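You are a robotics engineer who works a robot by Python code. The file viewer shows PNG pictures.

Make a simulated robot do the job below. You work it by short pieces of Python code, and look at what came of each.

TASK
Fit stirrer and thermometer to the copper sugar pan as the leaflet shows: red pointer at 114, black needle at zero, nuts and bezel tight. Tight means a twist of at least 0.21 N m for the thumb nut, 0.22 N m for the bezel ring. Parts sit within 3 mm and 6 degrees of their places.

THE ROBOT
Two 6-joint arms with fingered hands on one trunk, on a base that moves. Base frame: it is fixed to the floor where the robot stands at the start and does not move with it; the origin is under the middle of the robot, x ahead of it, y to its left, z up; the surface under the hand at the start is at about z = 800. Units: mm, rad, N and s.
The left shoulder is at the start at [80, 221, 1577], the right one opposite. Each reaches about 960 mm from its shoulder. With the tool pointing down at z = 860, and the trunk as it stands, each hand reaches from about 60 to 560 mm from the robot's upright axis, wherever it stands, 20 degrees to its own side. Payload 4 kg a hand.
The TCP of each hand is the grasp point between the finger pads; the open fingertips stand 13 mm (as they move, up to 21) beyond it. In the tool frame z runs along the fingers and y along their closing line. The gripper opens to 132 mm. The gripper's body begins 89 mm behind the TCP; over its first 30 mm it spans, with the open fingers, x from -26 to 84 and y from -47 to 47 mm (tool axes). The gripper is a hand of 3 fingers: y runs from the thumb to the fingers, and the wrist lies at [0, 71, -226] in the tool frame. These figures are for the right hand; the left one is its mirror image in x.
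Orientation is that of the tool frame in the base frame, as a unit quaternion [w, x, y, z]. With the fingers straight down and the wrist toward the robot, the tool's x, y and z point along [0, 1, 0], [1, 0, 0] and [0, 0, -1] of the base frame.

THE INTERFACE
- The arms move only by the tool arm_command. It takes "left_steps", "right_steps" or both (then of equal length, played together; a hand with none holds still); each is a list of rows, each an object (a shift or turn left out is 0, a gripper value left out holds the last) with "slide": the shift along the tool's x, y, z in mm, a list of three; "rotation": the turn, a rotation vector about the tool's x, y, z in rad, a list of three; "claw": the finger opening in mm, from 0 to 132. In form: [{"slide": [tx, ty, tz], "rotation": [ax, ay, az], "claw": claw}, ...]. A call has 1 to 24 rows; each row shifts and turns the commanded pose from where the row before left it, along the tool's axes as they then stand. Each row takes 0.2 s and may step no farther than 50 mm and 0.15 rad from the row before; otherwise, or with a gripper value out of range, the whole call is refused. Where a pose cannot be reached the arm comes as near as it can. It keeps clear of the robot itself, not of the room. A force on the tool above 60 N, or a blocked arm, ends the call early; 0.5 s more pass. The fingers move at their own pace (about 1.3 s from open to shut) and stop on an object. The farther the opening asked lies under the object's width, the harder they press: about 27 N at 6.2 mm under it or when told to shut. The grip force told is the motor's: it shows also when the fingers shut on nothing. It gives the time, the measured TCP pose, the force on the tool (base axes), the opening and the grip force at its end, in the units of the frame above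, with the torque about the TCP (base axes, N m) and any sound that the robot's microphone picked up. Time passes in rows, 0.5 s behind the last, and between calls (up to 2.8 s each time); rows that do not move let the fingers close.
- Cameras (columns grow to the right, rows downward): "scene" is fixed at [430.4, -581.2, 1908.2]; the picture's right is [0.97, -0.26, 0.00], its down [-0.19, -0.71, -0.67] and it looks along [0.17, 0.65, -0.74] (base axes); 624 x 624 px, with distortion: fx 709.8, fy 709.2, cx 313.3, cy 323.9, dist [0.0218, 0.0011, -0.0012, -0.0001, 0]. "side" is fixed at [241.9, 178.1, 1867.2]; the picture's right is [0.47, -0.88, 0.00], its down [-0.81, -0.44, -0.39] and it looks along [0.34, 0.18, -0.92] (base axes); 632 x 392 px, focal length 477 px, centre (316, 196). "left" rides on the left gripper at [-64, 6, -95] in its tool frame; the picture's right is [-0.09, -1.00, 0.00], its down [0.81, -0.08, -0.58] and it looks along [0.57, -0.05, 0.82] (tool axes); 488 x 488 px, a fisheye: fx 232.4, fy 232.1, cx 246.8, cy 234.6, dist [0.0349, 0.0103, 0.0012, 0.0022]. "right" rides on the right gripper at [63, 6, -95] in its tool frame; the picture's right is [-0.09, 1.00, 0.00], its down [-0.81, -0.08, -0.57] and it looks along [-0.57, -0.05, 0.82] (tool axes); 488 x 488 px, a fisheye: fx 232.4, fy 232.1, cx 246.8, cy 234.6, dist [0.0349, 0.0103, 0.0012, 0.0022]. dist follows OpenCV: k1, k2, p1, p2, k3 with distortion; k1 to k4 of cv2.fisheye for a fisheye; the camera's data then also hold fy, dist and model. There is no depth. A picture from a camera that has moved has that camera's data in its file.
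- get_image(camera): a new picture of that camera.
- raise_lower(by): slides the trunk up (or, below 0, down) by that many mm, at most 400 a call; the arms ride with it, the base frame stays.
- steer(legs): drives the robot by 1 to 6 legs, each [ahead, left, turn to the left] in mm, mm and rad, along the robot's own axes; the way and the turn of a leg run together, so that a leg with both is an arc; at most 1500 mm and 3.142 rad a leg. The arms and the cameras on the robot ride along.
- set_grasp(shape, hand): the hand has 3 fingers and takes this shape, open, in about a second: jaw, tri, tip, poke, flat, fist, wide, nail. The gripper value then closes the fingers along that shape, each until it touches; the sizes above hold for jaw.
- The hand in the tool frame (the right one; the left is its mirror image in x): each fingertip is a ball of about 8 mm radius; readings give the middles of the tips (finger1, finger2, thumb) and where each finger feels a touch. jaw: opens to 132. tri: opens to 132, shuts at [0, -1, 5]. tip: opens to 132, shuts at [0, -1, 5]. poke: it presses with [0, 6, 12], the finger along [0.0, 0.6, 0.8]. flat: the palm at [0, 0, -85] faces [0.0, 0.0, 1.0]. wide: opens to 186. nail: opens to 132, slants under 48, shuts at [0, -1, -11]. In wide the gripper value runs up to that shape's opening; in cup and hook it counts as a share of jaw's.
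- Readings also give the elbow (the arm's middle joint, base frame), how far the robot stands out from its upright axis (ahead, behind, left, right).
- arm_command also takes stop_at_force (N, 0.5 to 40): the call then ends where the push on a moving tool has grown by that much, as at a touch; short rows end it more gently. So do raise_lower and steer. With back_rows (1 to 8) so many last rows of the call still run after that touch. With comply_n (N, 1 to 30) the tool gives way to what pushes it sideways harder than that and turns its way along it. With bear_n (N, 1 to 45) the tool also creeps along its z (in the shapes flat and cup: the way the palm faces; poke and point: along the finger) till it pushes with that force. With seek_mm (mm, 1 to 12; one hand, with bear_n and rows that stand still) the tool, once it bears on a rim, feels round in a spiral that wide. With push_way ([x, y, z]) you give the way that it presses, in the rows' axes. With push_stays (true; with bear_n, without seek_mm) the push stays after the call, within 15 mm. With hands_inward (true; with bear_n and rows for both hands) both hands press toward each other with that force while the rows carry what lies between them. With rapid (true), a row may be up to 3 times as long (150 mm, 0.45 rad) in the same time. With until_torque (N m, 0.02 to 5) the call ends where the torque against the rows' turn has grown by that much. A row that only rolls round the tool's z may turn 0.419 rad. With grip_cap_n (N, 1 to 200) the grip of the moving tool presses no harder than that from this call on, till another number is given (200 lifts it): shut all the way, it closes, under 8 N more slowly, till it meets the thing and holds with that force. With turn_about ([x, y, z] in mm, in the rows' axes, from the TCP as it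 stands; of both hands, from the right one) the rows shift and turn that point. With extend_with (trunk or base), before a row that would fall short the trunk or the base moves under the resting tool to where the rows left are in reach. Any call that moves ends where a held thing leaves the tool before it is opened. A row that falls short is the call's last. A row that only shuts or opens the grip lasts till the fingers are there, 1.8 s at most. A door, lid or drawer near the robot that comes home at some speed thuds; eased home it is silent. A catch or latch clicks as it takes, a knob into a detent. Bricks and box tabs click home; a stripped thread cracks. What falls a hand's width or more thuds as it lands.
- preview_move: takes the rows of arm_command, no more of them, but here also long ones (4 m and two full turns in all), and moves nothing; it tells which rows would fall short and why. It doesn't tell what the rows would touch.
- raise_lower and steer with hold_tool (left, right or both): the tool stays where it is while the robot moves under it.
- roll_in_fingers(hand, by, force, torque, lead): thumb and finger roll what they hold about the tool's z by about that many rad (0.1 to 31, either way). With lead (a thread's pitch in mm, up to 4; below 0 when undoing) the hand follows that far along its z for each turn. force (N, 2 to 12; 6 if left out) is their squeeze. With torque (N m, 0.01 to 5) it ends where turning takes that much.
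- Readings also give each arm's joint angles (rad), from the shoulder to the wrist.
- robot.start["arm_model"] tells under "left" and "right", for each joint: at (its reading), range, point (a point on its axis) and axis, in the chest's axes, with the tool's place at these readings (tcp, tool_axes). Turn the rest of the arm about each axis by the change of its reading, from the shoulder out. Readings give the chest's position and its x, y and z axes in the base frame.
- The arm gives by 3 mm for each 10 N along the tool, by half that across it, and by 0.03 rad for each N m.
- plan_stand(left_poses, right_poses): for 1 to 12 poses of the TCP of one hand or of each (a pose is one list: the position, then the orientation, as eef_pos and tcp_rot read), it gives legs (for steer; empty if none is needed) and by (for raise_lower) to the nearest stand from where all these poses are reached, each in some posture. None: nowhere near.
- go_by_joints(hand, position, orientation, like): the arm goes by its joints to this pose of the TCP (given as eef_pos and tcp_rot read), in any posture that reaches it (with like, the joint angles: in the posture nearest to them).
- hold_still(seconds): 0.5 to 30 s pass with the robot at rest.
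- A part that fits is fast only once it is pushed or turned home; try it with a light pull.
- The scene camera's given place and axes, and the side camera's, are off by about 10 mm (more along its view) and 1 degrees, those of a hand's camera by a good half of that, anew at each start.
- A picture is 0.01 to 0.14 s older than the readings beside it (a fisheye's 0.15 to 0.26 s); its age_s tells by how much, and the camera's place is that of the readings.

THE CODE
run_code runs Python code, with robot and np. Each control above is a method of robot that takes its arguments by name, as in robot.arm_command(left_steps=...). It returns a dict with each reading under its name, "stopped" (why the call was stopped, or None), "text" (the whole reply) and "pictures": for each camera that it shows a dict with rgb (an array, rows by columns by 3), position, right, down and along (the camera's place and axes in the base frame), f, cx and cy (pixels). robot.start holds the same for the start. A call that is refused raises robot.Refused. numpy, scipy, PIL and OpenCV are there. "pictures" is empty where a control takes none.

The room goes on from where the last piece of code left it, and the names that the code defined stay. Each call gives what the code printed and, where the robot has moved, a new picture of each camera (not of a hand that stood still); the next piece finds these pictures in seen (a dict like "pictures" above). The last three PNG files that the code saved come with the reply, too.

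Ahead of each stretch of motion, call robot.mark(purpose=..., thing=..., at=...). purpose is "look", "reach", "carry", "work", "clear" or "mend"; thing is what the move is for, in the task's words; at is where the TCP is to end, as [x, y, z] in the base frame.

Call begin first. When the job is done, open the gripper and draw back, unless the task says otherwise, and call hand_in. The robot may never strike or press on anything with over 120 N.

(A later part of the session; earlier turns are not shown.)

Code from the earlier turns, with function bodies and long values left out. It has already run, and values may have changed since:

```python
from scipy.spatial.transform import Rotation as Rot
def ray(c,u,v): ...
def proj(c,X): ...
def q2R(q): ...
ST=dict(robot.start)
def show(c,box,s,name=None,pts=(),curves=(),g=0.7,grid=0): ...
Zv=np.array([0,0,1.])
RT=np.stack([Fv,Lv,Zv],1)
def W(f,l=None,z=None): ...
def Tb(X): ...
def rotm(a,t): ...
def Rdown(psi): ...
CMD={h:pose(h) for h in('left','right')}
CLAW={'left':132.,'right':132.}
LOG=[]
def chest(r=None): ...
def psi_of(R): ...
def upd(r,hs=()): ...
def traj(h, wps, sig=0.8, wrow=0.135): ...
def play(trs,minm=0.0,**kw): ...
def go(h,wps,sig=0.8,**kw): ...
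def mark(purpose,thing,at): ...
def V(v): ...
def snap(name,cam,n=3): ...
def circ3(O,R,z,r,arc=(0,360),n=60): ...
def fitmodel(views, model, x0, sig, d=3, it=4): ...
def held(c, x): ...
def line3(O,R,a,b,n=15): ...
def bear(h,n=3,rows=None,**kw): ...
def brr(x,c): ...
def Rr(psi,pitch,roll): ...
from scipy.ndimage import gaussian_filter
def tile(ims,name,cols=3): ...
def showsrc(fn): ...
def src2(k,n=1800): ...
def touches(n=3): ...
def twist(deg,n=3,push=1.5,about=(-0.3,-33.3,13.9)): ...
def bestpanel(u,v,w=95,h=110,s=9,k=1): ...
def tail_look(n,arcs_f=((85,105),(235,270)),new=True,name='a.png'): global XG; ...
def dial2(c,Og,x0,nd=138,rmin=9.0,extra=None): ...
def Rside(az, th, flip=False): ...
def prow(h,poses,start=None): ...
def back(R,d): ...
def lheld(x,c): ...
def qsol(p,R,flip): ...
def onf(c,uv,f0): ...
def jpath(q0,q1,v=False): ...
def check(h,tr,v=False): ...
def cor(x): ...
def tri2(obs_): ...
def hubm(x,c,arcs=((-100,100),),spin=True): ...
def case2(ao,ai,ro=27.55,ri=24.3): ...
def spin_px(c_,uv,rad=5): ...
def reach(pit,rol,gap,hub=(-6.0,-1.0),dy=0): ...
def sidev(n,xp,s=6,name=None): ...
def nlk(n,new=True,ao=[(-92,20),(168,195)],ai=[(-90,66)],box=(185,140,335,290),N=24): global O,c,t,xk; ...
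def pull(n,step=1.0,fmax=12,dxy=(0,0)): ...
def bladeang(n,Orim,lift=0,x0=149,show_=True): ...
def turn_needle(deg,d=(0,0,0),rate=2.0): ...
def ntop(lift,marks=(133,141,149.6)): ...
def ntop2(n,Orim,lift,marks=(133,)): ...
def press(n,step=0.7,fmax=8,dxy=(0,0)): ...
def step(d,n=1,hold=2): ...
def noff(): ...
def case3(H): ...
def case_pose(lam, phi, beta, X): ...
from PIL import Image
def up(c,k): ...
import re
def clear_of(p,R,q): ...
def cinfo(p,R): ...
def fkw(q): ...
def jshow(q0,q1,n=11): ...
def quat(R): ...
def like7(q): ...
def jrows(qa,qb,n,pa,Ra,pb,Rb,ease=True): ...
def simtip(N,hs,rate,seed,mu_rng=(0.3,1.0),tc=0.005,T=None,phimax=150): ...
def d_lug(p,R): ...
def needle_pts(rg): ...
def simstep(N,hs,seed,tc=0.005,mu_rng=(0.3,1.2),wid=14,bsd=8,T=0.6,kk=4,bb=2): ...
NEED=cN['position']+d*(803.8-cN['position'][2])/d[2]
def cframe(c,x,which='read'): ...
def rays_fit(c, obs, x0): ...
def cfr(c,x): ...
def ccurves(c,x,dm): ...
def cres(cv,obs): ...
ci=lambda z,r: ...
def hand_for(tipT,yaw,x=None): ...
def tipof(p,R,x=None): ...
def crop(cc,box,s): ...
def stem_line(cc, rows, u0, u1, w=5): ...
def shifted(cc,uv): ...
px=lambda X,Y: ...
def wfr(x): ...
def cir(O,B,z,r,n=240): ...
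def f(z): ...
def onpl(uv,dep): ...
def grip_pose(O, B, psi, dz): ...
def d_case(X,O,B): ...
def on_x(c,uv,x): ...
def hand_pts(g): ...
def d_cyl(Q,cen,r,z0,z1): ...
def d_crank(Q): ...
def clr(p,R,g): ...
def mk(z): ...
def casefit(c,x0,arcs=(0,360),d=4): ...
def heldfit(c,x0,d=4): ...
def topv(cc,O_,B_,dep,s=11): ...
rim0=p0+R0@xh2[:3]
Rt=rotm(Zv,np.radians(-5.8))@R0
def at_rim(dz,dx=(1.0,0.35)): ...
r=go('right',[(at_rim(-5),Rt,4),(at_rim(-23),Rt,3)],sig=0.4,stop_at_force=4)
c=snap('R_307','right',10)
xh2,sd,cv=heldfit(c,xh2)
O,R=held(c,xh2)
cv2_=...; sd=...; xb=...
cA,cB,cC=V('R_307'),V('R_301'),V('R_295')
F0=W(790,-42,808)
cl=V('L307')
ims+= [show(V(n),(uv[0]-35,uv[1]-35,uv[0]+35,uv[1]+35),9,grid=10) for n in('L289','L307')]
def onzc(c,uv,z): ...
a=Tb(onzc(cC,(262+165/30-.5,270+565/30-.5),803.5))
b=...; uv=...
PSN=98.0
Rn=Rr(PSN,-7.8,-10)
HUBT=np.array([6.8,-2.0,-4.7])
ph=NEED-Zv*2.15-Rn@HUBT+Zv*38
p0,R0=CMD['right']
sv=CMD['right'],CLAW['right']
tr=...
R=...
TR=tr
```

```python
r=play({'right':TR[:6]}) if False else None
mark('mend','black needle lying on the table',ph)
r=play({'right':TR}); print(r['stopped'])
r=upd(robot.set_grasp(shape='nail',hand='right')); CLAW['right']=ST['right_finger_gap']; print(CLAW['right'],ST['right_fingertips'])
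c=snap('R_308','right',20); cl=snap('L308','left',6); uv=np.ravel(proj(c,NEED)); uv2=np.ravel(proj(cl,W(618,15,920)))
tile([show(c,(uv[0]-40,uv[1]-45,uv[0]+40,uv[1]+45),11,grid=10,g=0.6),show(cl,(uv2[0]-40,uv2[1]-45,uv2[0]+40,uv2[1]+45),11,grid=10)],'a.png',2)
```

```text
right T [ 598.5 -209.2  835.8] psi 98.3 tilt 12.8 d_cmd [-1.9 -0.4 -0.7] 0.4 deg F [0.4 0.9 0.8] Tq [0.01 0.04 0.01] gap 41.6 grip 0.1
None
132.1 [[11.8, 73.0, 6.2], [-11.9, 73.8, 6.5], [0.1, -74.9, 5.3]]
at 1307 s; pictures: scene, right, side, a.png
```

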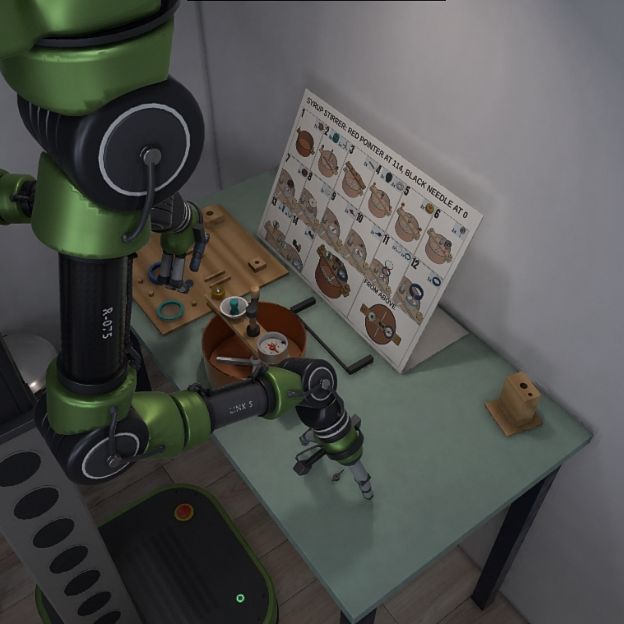

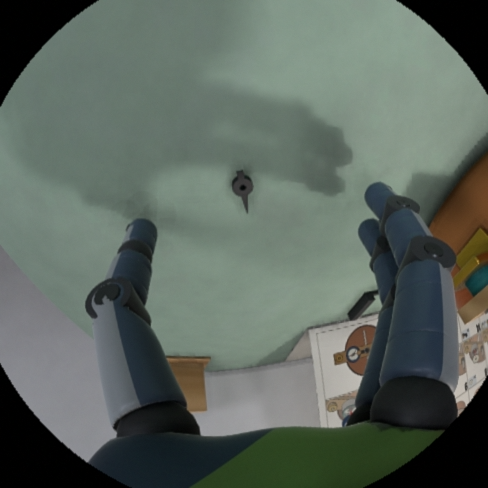

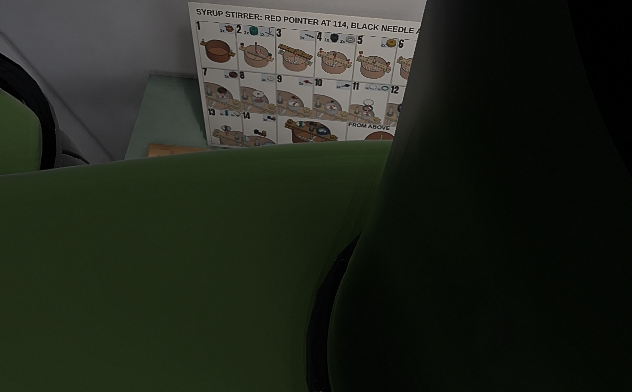

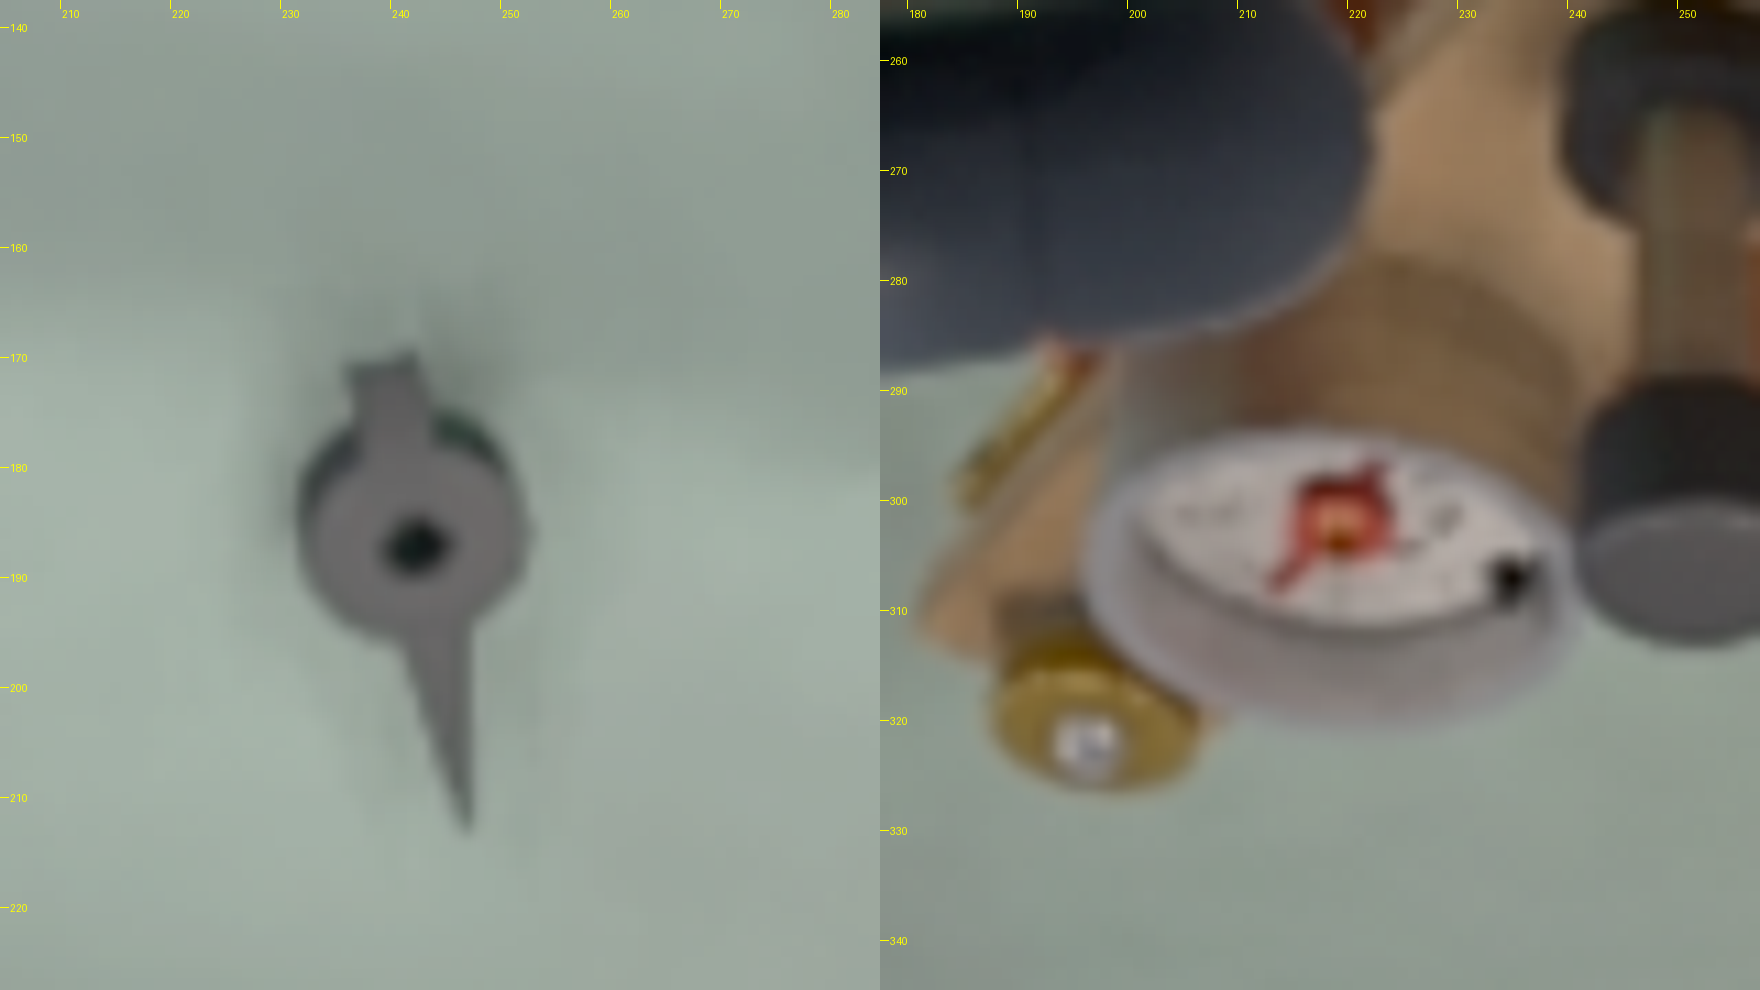

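```python
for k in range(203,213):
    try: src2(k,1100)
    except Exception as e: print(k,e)
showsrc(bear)
for i,r in enumerate(LOG):
    if r.get('left_shape')=='nail' and 'left_touch' in r and 560<r['clock']<760 and r['left_finger_gap']<14: print(i,r['clock'],Tb(np.array(r['left_eef_pos'])).round(1),r['left_finger_gap'],r['left_grip_force'],r['left_fingertips'],r['left_touch'],Tb(np.array(r['left_wrist_force'])).round(1))
```

```text
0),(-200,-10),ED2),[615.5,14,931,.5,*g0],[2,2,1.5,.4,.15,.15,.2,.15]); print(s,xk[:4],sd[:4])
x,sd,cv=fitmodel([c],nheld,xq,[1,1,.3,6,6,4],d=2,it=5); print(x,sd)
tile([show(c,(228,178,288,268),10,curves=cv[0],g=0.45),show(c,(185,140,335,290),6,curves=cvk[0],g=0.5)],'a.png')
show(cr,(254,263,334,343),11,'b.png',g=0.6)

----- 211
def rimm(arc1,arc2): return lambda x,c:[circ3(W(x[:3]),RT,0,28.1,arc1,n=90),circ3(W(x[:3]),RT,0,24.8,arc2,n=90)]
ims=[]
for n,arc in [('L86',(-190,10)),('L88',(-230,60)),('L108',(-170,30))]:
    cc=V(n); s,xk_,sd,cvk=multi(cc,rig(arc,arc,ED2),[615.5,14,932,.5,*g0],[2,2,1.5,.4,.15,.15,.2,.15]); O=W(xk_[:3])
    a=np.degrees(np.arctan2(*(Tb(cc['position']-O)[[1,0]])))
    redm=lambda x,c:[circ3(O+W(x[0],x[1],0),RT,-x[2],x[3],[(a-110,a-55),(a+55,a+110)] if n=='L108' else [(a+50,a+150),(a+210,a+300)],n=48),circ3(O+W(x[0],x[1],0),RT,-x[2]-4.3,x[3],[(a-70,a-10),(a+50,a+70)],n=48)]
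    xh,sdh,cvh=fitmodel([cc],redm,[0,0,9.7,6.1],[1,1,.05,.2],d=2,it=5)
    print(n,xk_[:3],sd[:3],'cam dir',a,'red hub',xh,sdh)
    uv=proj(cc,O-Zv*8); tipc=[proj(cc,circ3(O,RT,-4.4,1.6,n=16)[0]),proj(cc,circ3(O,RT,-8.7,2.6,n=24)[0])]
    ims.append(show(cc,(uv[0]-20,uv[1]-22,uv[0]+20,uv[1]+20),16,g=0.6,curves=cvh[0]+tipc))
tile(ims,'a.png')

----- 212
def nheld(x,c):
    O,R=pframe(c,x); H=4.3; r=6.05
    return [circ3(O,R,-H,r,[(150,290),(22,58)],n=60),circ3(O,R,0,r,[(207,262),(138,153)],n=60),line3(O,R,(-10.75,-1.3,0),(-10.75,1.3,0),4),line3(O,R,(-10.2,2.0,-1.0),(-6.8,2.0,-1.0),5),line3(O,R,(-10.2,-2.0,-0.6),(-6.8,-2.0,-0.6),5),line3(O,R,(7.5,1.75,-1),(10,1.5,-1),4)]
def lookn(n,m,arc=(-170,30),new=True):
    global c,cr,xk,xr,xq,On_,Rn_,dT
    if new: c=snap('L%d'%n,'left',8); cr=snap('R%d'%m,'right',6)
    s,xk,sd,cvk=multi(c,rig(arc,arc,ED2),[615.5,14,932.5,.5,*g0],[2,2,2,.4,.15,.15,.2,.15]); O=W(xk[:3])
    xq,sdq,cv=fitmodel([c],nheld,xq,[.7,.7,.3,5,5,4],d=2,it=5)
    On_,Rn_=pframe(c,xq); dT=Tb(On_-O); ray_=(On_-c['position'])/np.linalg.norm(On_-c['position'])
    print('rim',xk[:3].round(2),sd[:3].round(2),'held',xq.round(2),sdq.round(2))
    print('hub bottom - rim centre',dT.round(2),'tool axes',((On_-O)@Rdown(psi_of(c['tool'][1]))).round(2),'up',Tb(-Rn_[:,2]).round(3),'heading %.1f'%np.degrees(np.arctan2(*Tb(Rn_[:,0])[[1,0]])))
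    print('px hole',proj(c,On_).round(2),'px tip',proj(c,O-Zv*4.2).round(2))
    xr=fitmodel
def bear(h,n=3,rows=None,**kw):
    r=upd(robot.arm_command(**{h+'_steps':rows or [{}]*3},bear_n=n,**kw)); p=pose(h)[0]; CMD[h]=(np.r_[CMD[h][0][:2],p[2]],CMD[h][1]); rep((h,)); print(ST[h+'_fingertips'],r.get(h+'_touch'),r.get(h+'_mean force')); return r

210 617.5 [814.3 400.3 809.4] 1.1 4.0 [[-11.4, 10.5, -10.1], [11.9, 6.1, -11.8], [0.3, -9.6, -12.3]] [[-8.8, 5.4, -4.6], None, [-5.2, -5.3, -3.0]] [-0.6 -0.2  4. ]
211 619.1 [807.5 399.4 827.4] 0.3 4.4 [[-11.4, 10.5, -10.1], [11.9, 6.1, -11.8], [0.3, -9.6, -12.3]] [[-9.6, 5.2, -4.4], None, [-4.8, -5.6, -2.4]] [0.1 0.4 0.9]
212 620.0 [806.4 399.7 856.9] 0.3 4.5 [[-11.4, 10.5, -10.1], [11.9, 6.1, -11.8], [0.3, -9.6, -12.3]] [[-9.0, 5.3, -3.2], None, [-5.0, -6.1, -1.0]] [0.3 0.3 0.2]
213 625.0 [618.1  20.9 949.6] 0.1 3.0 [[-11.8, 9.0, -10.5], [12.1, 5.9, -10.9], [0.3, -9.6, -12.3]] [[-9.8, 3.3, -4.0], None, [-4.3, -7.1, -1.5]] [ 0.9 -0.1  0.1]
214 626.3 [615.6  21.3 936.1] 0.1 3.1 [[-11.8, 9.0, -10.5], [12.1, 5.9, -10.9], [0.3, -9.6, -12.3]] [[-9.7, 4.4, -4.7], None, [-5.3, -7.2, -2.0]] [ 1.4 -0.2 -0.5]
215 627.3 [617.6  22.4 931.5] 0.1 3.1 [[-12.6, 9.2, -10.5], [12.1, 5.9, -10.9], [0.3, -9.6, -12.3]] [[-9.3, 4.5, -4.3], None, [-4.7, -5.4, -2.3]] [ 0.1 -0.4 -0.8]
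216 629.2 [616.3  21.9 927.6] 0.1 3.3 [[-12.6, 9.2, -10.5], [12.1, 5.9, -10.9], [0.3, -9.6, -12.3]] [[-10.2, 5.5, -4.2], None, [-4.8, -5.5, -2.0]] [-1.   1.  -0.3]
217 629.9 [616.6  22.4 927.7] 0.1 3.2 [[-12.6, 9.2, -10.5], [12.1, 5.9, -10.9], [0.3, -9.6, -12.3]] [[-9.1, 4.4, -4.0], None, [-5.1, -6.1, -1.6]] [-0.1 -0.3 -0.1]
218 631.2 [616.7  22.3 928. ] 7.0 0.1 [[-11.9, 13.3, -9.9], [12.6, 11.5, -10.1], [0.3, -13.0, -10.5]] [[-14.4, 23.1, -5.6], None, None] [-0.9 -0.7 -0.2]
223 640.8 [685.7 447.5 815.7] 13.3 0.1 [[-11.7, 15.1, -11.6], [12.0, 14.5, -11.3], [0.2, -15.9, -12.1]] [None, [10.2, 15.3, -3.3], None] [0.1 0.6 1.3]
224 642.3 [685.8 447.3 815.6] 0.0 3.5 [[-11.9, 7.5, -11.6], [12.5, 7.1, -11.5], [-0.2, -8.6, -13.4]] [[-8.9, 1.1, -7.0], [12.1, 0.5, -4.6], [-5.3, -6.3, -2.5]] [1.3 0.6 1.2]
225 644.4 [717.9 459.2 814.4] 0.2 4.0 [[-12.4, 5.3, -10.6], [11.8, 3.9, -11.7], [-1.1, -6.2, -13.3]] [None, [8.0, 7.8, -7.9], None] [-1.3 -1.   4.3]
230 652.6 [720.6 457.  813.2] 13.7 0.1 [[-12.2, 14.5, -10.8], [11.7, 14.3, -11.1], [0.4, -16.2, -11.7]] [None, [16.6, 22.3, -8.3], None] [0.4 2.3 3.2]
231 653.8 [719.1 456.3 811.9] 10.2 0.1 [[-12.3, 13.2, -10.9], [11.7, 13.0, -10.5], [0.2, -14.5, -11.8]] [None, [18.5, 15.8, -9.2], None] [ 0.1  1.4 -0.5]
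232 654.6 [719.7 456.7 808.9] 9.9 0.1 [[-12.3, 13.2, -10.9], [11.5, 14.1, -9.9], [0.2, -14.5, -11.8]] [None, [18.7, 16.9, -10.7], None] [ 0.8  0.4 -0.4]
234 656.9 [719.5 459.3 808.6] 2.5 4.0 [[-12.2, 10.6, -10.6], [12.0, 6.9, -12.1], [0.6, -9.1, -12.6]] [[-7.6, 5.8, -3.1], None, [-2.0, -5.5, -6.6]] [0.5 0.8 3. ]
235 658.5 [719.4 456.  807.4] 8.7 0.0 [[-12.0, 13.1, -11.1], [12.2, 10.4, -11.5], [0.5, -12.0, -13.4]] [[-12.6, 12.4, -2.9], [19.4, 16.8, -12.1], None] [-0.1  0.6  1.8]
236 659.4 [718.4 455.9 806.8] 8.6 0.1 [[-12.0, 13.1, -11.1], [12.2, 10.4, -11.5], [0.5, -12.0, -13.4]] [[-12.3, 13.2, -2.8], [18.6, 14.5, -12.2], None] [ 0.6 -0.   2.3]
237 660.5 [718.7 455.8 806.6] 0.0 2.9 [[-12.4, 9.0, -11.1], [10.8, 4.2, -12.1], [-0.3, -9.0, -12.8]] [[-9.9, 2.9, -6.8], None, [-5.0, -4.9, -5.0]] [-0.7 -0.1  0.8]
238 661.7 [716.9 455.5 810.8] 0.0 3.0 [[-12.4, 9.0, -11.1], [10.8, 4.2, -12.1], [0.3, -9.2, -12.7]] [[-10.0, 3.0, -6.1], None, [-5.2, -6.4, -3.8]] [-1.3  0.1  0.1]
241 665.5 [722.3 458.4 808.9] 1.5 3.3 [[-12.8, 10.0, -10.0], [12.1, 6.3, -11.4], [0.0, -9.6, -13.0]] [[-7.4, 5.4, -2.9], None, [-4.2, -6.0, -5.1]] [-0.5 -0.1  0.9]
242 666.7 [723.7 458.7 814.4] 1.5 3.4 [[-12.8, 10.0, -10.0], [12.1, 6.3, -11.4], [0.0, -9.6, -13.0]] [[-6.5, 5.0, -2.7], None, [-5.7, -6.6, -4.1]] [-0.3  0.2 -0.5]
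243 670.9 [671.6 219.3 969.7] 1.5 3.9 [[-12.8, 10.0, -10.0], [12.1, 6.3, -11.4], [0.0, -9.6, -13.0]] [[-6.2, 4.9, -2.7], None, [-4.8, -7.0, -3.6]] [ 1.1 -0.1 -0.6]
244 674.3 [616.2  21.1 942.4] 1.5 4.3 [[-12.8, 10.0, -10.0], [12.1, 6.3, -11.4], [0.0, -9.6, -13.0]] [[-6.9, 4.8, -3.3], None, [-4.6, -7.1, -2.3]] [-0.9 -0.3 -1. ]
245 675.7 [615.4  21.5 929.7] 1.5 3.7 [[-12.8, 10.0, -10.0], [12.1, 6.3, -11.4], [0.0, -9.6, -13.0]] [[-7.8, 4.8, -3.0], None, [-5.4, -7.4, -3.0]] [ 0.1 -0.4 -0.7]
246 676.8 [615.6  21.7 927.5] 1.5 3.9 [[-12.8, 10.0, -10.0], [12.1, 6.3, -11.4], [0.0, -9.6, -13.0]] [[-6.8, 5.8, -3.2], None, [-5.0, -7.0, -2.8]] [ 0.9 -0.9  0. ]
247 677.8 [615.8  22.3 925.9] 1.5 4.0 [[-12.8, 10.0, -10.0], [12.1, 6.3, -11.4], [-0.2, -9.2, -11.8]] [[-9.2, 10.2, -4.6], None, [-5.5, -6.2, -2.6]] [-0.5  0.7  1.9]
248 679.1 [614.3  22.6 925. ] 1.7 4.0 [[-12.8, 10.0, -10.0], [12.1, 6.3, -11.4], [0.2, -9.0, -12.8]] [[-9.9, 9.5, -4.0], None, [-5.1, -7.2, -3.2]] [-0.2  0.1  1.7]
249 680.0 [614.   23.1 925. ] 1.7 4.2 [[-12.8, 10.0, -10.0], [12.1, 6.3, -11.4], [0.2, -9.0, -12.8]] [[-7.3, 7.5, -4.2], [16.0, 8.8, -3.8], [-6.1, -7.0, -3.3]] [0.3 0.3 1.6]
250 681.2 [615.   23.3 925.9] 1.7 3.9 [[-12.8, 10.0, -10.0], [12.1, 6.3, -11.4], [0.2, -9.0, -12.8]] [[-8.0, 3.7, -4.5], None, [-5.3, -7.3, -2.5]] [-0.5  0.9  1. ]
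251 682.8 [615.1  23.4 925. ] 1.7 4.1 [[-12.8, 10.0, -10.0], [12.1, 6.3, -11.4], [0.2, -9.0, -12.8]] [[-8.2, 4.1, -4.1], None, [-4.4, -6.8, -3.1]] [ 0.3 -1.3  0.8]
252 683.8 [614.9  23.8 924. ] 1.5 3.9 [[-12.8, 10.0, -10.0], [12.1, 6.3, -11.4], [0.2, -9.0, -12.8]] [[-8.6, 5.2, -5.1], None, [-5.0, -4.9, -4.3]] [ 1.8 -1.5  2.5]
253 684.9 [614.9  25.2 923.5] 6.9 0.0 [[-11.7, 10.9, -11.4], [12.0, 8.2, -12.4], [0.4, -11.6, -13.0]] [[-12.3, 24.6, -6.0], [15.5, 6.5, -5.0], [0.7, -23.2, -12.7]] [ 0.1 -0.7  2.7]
at 1307 s; pictures: none, as the robot has not moved
```

```python
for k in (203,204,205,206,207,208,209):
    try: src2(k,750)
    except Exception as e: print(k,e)
for i in list(range(206,212))+list(range(230,243)):
    r=LOG[i]; R=q2R(r['left_tcp_rot']); print(i,Tb(np.array(r['left_eef_pos'])).round(1),'psi %.0f'%psi_of(R),np.degrees(Rot.from_matrix(Rdown(psi_of(R)).T@R).as_rotvec()).round(1),r['left_finger_gap'],Tb(np.array(r['left_wrist_force'])).round(1))
```

```text
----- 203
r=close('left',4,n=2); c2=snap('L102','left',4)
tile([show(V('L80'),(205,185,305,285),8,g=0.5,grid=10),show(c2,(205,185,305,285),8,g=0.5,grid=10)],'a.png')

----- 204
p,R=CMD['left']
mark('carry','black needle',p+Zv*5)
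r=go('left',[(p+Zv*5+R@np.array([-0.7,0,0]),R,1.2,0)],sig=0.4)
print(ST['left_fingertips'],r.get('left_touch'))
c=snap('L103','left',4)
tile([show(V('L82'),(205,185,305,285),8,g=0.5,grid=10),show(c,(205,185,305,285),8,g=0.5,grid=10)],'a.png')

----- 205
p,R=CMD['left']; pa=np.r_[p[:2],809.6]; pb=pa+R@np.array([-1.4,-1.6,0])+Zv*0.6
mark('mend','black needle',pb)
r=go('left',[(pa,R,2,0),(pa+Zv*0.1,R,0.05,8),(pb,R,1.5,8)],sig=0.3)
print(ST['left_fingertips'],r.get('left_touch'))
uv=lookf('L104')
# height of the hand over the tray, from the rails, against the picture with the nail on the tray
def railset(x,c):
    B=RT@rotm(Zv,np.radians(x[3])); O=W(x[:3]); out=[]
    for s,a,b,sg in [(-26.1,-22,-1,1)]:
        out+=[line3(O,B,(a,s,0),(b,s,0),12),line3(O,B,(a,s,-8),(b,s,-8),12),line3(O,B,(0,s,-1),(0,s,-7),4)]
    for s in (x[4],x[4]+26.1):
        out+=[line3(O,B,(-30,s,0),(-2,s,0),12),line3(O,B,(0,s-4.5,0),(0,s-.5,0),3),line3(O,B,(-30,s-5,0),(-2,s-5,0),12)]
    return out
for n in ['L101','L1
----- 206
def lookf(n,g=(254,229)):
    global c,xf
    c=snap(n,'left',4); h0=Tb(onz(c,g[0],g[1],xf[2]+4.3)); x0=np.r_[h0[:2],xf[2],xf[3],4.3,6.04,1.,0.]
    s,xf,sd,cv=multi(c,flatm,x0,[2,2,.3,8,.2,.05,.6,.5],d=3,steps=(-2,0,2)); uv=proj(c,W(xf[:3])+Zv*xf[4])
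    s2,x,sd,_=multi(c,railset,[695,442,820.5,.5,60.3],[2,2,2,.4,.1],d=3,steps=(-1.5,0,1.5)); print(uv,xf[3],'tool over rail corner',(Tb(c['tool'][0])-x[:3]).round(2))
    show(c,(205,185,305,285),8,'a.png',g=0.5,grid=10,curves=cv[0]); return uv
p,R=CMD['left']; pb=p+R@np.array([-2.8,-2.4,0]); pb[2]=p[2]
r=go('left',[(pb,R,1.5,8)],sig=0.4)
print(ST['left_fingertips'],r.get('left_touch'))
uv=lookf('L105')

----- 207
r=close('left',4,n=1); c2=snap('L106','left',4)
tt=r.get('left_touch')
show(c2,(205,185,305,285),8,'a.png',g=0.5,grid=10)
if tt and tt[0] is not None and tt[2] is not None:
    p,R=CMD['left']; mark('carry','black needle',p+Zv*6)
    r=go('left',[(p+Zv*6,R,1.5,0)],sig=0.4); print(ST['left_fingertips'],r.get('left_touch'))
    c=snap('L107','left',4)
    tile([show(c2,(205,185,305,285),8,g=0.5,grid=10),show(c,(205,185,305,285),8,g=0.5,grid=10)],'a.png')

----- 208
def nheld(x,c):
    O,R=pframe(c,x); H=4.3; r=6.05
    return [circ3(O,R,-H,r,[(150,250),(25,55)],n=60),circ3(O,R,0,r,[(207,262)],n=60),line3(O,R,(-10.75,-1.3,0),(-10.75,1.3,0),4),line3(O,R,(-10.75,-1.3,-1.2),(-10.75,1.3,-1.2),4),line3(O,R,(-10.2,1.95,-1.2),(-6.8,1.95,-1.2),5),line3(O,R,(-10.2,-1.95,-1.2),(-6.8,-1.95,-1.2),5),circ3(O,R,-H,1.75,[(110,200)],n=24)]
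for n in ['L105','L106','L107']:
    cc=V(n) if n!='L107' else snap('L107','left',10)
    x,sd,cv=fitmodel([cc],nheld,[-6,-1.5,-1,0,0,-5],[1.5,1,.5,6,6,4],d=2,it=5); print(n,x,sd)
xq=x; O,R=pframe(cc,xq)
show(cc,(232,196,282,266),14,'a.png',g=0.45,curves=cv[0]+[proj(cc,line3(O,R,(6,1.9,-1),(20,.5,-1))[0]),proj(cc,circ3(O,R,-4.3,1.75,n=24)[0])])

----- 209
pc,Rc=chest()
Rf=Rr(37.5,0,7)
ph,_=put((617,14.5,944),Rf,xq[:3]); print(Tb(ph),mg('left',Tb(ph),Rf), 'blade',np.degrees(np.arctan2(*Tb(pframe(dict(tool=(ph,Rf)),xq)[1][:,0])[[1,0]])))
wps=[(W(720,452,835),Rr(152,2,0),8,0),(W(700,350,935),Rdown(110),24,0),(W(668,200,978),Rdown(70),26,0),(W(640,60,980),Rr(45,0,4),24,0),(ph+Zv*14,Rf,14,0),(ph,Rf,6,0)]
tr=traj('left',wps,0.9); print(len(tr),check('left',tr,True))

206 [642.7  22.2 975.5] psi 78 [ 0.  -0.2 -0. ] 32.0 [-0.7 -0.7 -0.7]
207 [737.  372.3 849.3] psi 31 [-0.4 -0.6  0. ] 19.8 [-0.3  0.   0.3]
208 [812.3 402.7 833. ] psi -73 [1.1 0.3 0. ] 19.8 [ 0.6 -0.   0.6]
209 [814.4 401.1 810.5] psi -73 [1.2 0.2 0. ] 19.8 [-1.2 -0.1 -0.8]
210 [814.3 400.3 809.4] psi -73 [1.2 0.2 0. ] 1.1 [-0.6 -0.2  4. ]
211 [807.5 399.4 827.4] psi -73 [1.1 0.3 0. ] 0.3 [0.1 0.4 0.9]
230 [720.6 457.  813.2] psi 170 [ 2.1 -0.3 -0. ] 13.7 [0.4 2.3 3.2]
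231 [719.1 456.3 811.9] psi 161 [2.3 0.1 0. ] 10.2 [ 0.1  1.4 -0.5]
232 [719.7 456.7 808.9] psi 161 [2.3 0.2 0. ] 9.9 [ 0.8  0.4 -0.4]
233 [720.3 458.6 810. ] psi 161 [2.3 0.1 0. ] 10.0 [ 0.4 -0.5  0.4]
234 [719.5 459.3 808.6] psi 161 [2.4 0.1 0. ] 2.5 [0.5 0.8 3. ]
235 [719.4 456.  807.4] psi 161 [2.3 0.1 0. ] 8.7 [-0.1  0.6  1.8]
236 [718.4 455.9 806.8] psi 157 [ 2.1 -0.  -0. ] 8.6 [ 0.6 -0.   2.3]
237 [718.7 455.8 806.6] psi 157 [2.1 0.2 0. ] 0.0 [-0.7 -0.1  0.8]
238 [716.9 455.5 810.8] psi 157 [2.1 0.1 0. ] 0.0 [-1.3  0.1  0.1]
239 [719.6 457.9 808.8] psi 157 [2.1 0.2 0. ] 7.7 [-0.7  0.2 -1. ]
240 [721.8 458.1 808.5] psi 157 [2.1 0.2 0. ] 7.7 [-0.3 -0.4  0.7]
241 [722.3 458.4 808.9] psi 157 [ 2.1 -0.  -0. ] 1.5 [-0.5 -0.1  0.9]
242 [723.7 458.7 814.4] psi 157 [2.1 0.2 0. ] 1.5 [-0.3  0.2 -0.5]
at 1307 s; pictures: none, as the robot has not moved
```

```python
def udm(x,c):
    # needle lying upside down: x = upper face centre, heading
    O=W(x[:3]); B=RT@rotm(Zv,np.radians(x[3]))
    return [circ3(O,B,0,6.05,[(25,150),(210,335)],n=48),circ3(O,B,0,1.8,n=14),line3(O,B,(7,1.85,0),(19,0.45,0),8),line3(O,B,(7,-1.85,0),(19,-0.45,0),8),line3(O,B,(-10.2,2,0),(-6.8,2,0),4),line3(O,B,(-10.2,-2,0),(-6.8,-2,0),4),line3(O,B,(-10.75,-1.3,0),(-10.75,1.3,0),3)]
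c=V('R_308'); h0=Tb(onzc(c,(242.3,187.2),803.8))
xu,sd,cv=fitmodel([c],udm,[*h0,11],[1.5,1.5,1.0,4],d=2,it=6); print(h0,xu,sd)
xu2,sd,_=fitmodel([c,V('R_295')],udm,xu,[1.5,1.5,3,4],d=2,it=6); print('two views',xu2,sd)
HUBT=np.array([6.2,0.0,-6.8])   # upper face centre in the tool as this camera measures it
PSN=xu[3]+98; Rn=Rr(PSN,1.0,-2); pn=W(xu[:3])-Rn@HUBT; print(Tb(pn))
mark('mend','black needle lying on the table',pn)
r=go('right',[(CMD['right'][0]-Zv*3,Rr(104,-3,-6),0.8,60),(pn+Zv*24,Rn,5,16),(pn+Zv*7,Rn,5,12)],sig=0.6); print(ST['right_fingertips'])
def lookud(n,x0,show_=True):
    c=snap(n,'right',16); 
    uv=np.ravel(proj(c,W(x0[:3]))); g_=gaussian_filter(c['f32'].mean(2),1.0); u0,v0=int(round(uv[0])),int(round(uv[1])); sub=g_[v0-6:v0+7,u0-6:u0+7]; j,i=np.unravel_index(sub.argmin(),sub.shape)
    h0=Tb(onzc(c,(u0-6+i,v0-6+j),x0[2])); x,sd,cv=fitmodel([c],udm,[*h0,x0[3]],[1.5,1.5,0.7,4],d=2,it=6); p,R=c['tool']
    print('needle',x.round(2),'in tool',((W(x[:3])-p)@R).round(2),'blade off -x %.1f'%(psi_of(R)-90-x[3]))
    show(c,(uv[0]-55,uv[1]-45,uv[0]+55,uv[1]+55),9,'a.png',g=0.55,curves=cv[0],grid=10); return x
from scipy.ndimage import gaussian_filter
xu=lookud('R_309',xu)
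```

```text
[ 596.11 -213.59  803.8 ] [ 595.22 -213.75  805.1    11.61] [0.48 0.13 0.72 0.35]
two views [ 592.68 -214.42  808.7    11.7 ] [0.14 0.07 0.23 0.29]
[ 601.32 -211.7   798.52]
right T [ 602.3 -212.5  804.9] psi 109.3 tilt 2.8 d_cmd [ 0.9 -0.8 -0.6] 0.6 deg F [ 0.2 -0.1 -0.2] Tq [0.04 0.   0.  ] gap 12.5 grip 0.1
[[11.4, 13.2, -10.7], [-11.5, 14.9, -11.3], [0.0, -15.4, -12.8]]
needle [ 593.53 -213.36  806.1    11.61] in tool [ 7.86  1.04 -0.88] blade off -x 8.0
at 1310 s; pictures: scene, right, side, a.png
```

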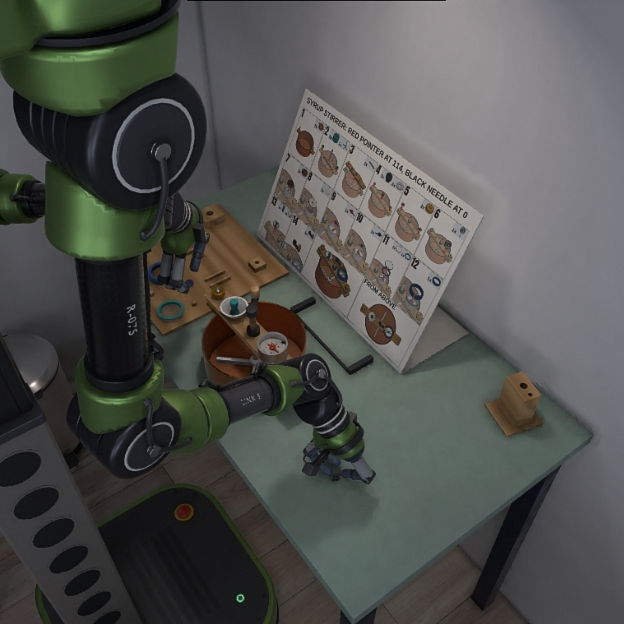

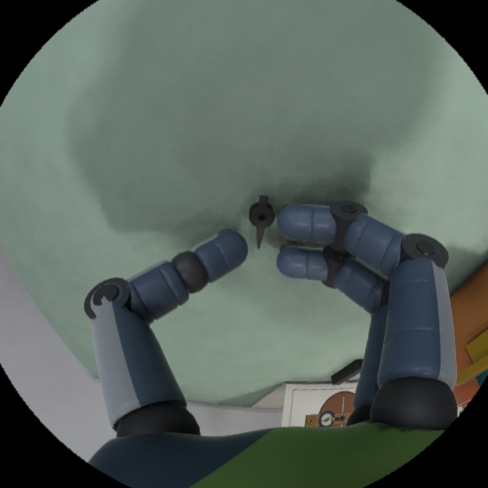

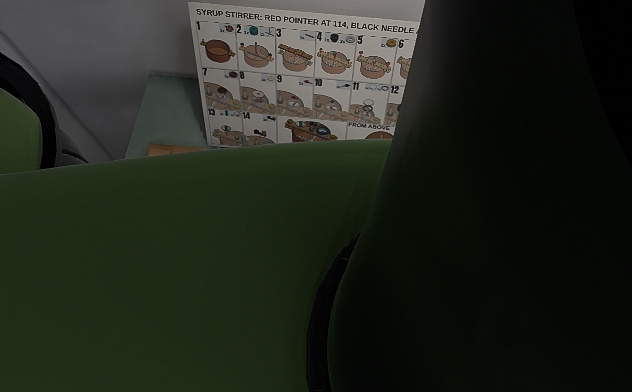

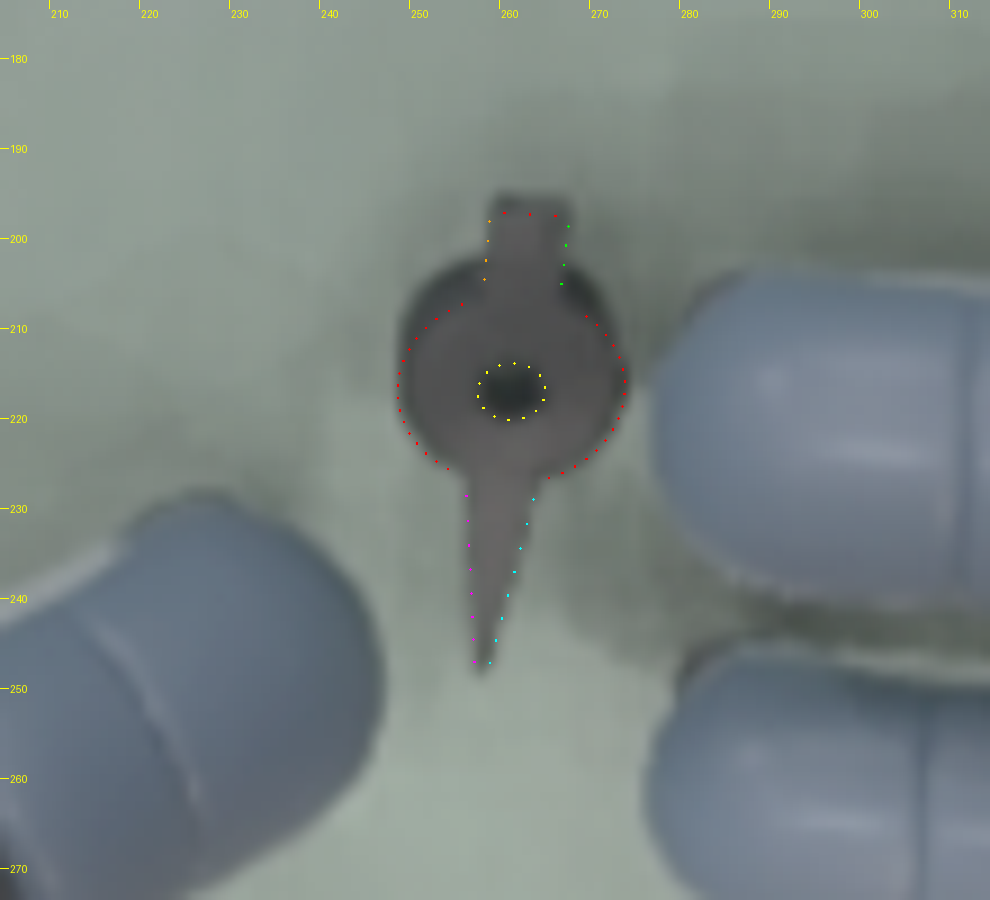

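```python
def ball_sil(c,Pt,r=8,n=40):
    p,R=c['tool']; C=p+R@np.array(Pt,float); v=C-c['position']; D=np.linalg.norm(v); e=v/D; a=np.cross(e,R[:,1]); a/=np.linalg.norm(a); b=np.cross(e,a); t=np.linspace(0,2*np.pi,n)
    return proj(c,C-e*r*r/D+r*np.sqrt(1-r*r/D/D)*(np.outer(np.cos(t),a)+np.outer(np.sin(t),b)))
p0,R0=CMD['right']
r=go('right',[(p0+R0@np.array([0.2,1.0,0])-Zv*3,R0,1.5,12),(p0+R0@np.array([0.2,1.0,0])-Zv*10,R0,1.0,12)],sig=0.3,stop_at_force=2); print(ST['right_fingertips'],r.get('right_touch'))
x0=xu.copy(); x0[2]=803.8
xu=lookud('R_310',x0); c=V('R_310')
uv=np.ravel(proj(c,W(xu[:3]))); show(c,(uv[0]-55,uv[1]-40,uv[0]+55,uv[1]+60),9,'a.png',g=0.55,curves=[ball_sil(c,t) for t in([12,14.4,-11],[-12,14.4,-11],[0,-15.4,-12.4])],grid=10)
for z in(-5.8,-6.8,-7.8):
    p,R=c['tool']; o=(c['position']-p)@R; d=ray(c,*uv)@R; print(z,(o+d*(z-o[2])/d[2]).round(2))
```

```text
STOPPED: stopped in row 9 (right hand): the force on the tool changed by as much as was asked; the commanded pose now lies on the row's line, as far along as the tool got
right T [ 601.7 -210.3  797.9] psi 109.2 tilt 2.7 d_cmd [0. 0. 0.] 0.0 deg F [-0.5  0.2  0.6] Tq [-0.01  0.01 -0.01] gap 12.2 grip 0.1
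[[11.4, 13.2, -10.7], [-11.9, 14.2, -10.1], [0.0, -15.4, -12.8]] [None, None, [5.3, -13.1, -2.0]]
needle [ 593.95 -213.47  804.78   11.07] in tool [ 8.09 -0.58 -7.2 ] blade off -x 8.1
-5.8 [ 7.19 -0.58 -5.8 ]
-6.8 [ 7.84 -0.58 -6.8 ]
-7.8 [ 8.49 -0.58 -7.8 ]
at 1312 s; pictures: scene, right, side, a.png
```

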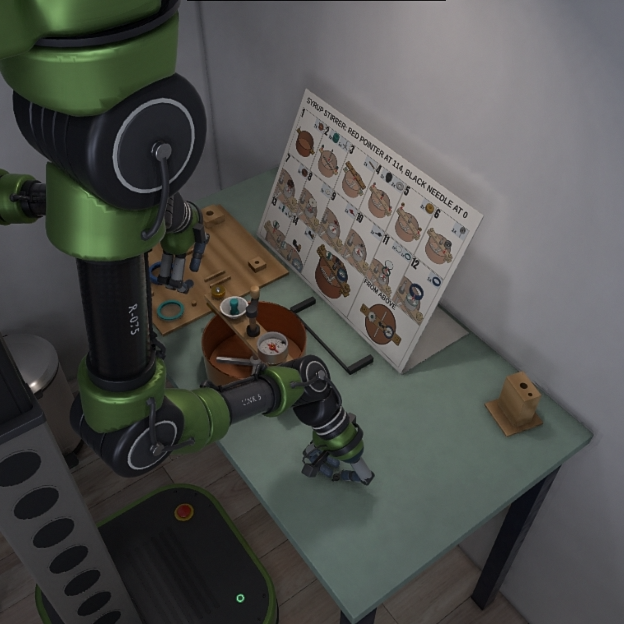

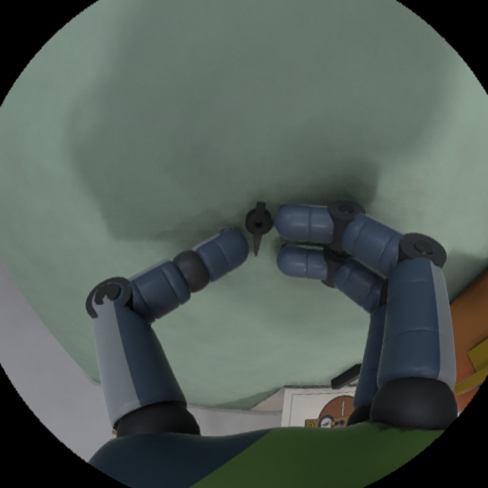

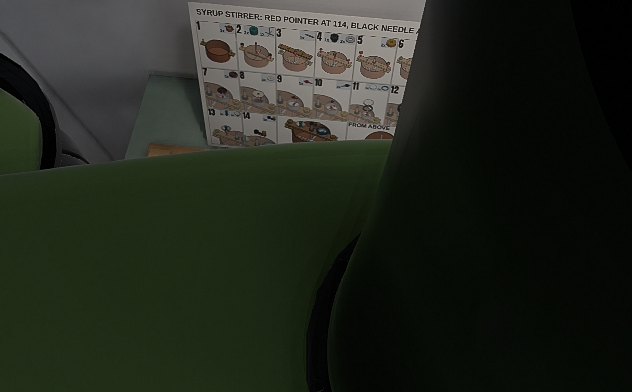

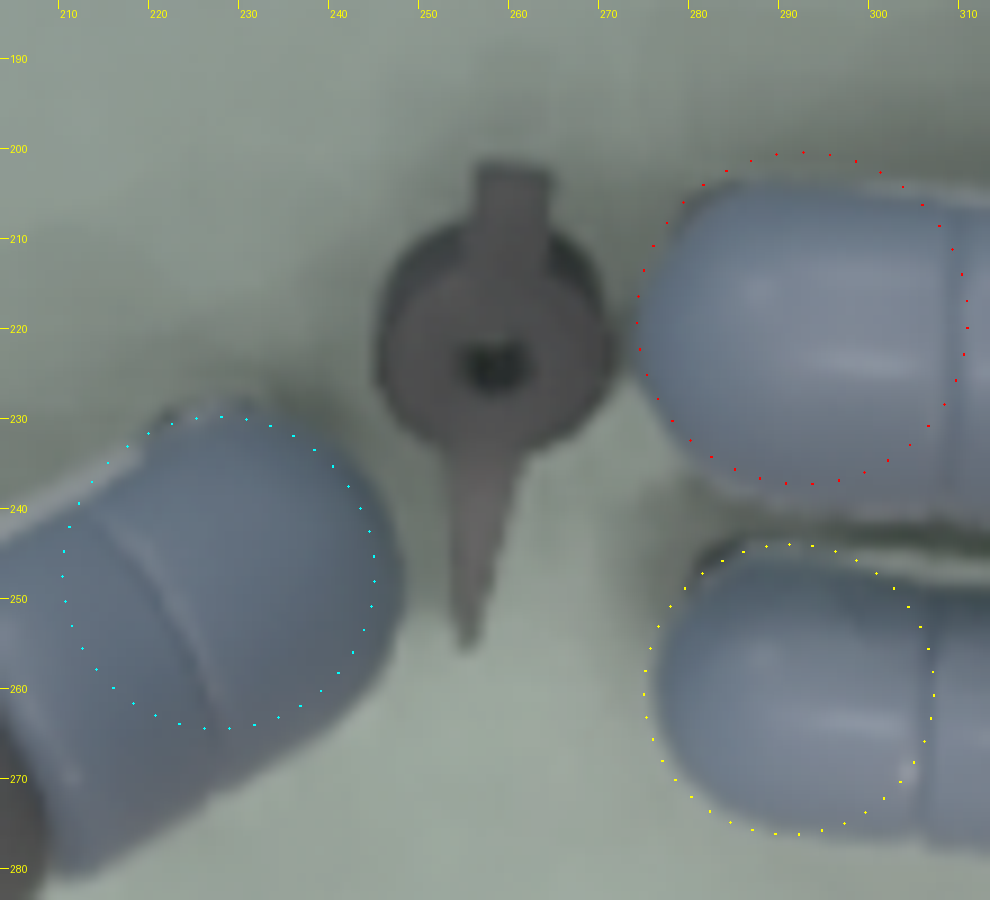

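```python
p0,R0=CMD['right']; d_=R0@np.array([1.9,-0.7,0]); d_[2]=0.2
r=go('right',[(p0+d_,R0,1.0,12)],sig=0.3); print(ST['right_fingertips'],r.get('right_touch'))
xu=lookud('R_311',np.r_[xu[:2],803.8,xu[3]]); c=V('R_311'); uv=np.ravel(proj(c,W(xu[:3]))); p,R=c['tool']; o=(c['position']-p)@R; d=ray(c,*uv)@R; print((o+d*(-6.3-o[2])/d[2]).round(2))
def mirr(im): return im.transpose(Image.FLIP_LEFT_RIGHT)
tile([show(c,(215,190,305,280),7,g=0.55),mirr(show(V('L105'),(205,185,295,275),7,g=0.55)),mirr(show(V('L106'),(205,185,295,275),7,g=0.55))],'a.png',3)
```

```text
right T [ 599.9 -211.9  798.4] psi 109.3 tilt 2.5 d_cmd [-0.2 -0.2  0.3] 0.2 deg F [0.7 0.4 0.1] Tq [ 0.03 -0.01 -0.01] gap 12.0 grip 0.0
[[11.4, 13.2, -10.7], [-11.9, 14.2, -10.1], [0.0, -15.4, -12.8]] None
needle [ 594.83 -213.72  804.78   11.19] in tool [ 5.46 -0.39 -6.89] blade off -x 8.0
[ 5.06 -0.39 -6.3 ]
at 1313 s; pictures: scene, side, a.png
```

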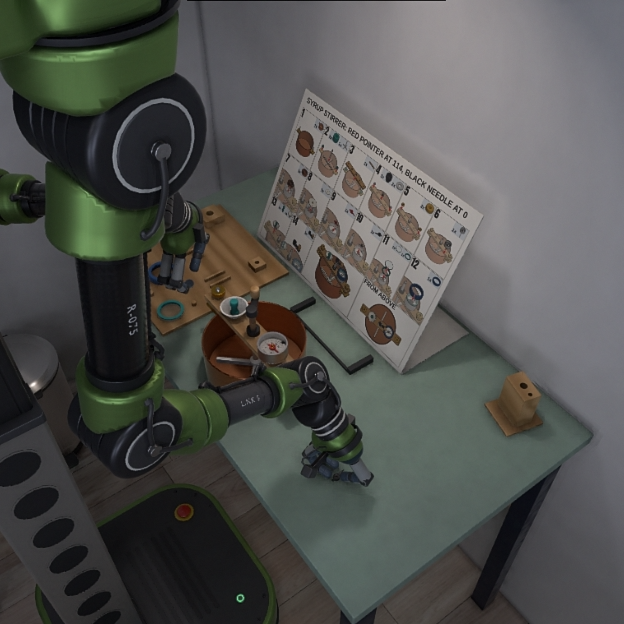

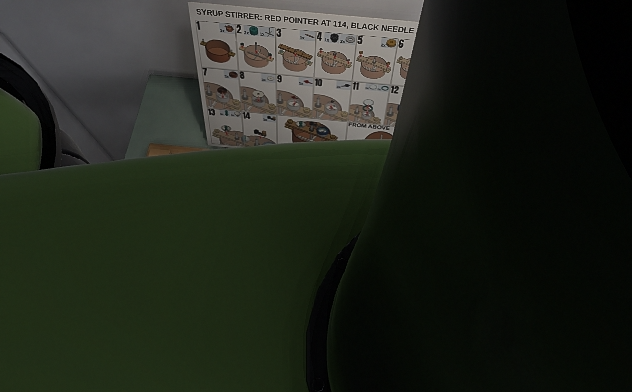

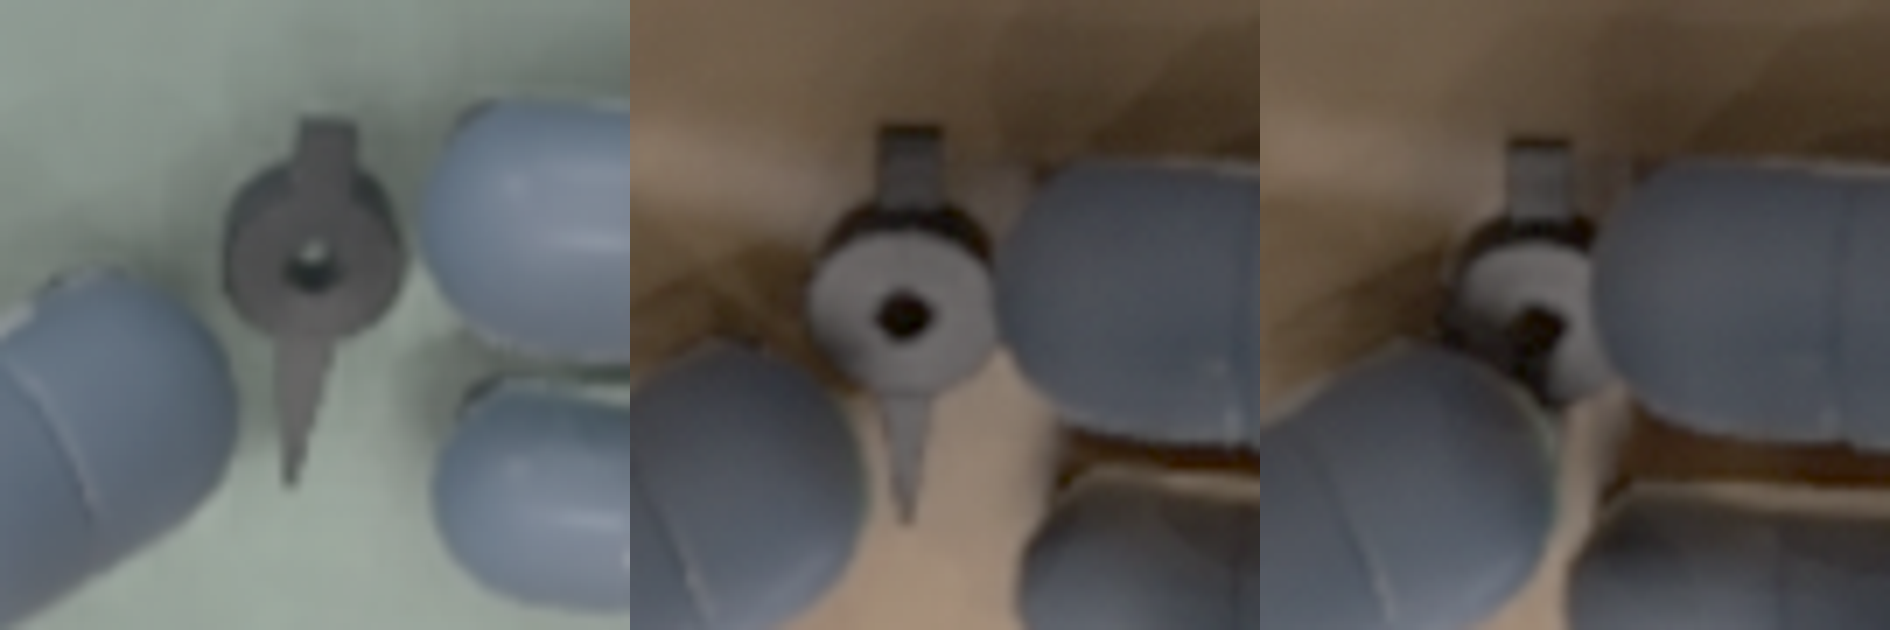

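```python
p0,R0=CMD['right']; d_=R0@np.array([-1.0,0,0]); d_[2]=0.1
r=go('right',[(p0+d_,R0,1.0,12)],sig=0.3); print(ST['right_fingertips'],r.get('right_touch'))
xu=lookud('R_312',np.r_[xu[:2],803.8,xu[3]]); c=V('R_312'); uv=np.ravel(proj(c,W(xu[:3]))); p,R=c['tool']; o=(c['position']-p)@R; d=ray(c,*uv)@R; print((o+d*(-6.3-o[2])/d[2]).round(2))
tile([show(V('R_311'),(215,190,305,280),7,g=0.55),show(c,(215,190,305,280),7,g=0.55)],'a.png',2)
```

```text
right T [ 600.4 -211.7  798.1] psi 109.3 tilt 2.5 d_cmd [-0.7 -0.4 -0.1] 0.2 deg F [-0.1  0.6 -0.3] Tq [-0.03 -0.01  0.03] gap 12.0 grip 0.2
[[11.4, 13.2, -10.7], [-11.9, 14.2, -10.1], [0.0, -15.4, -12.8]] [None, None, [4.5, -12.4, -1.8]]
needle [ 595.82 -213.52  804.55   11.24] in tool [ 5.47 -0.53 -6.57] blade off -x 8.0
[ 5.29 -0.53 -6.3 ]
at 1314 s; pictures: scene, side, a.png
```

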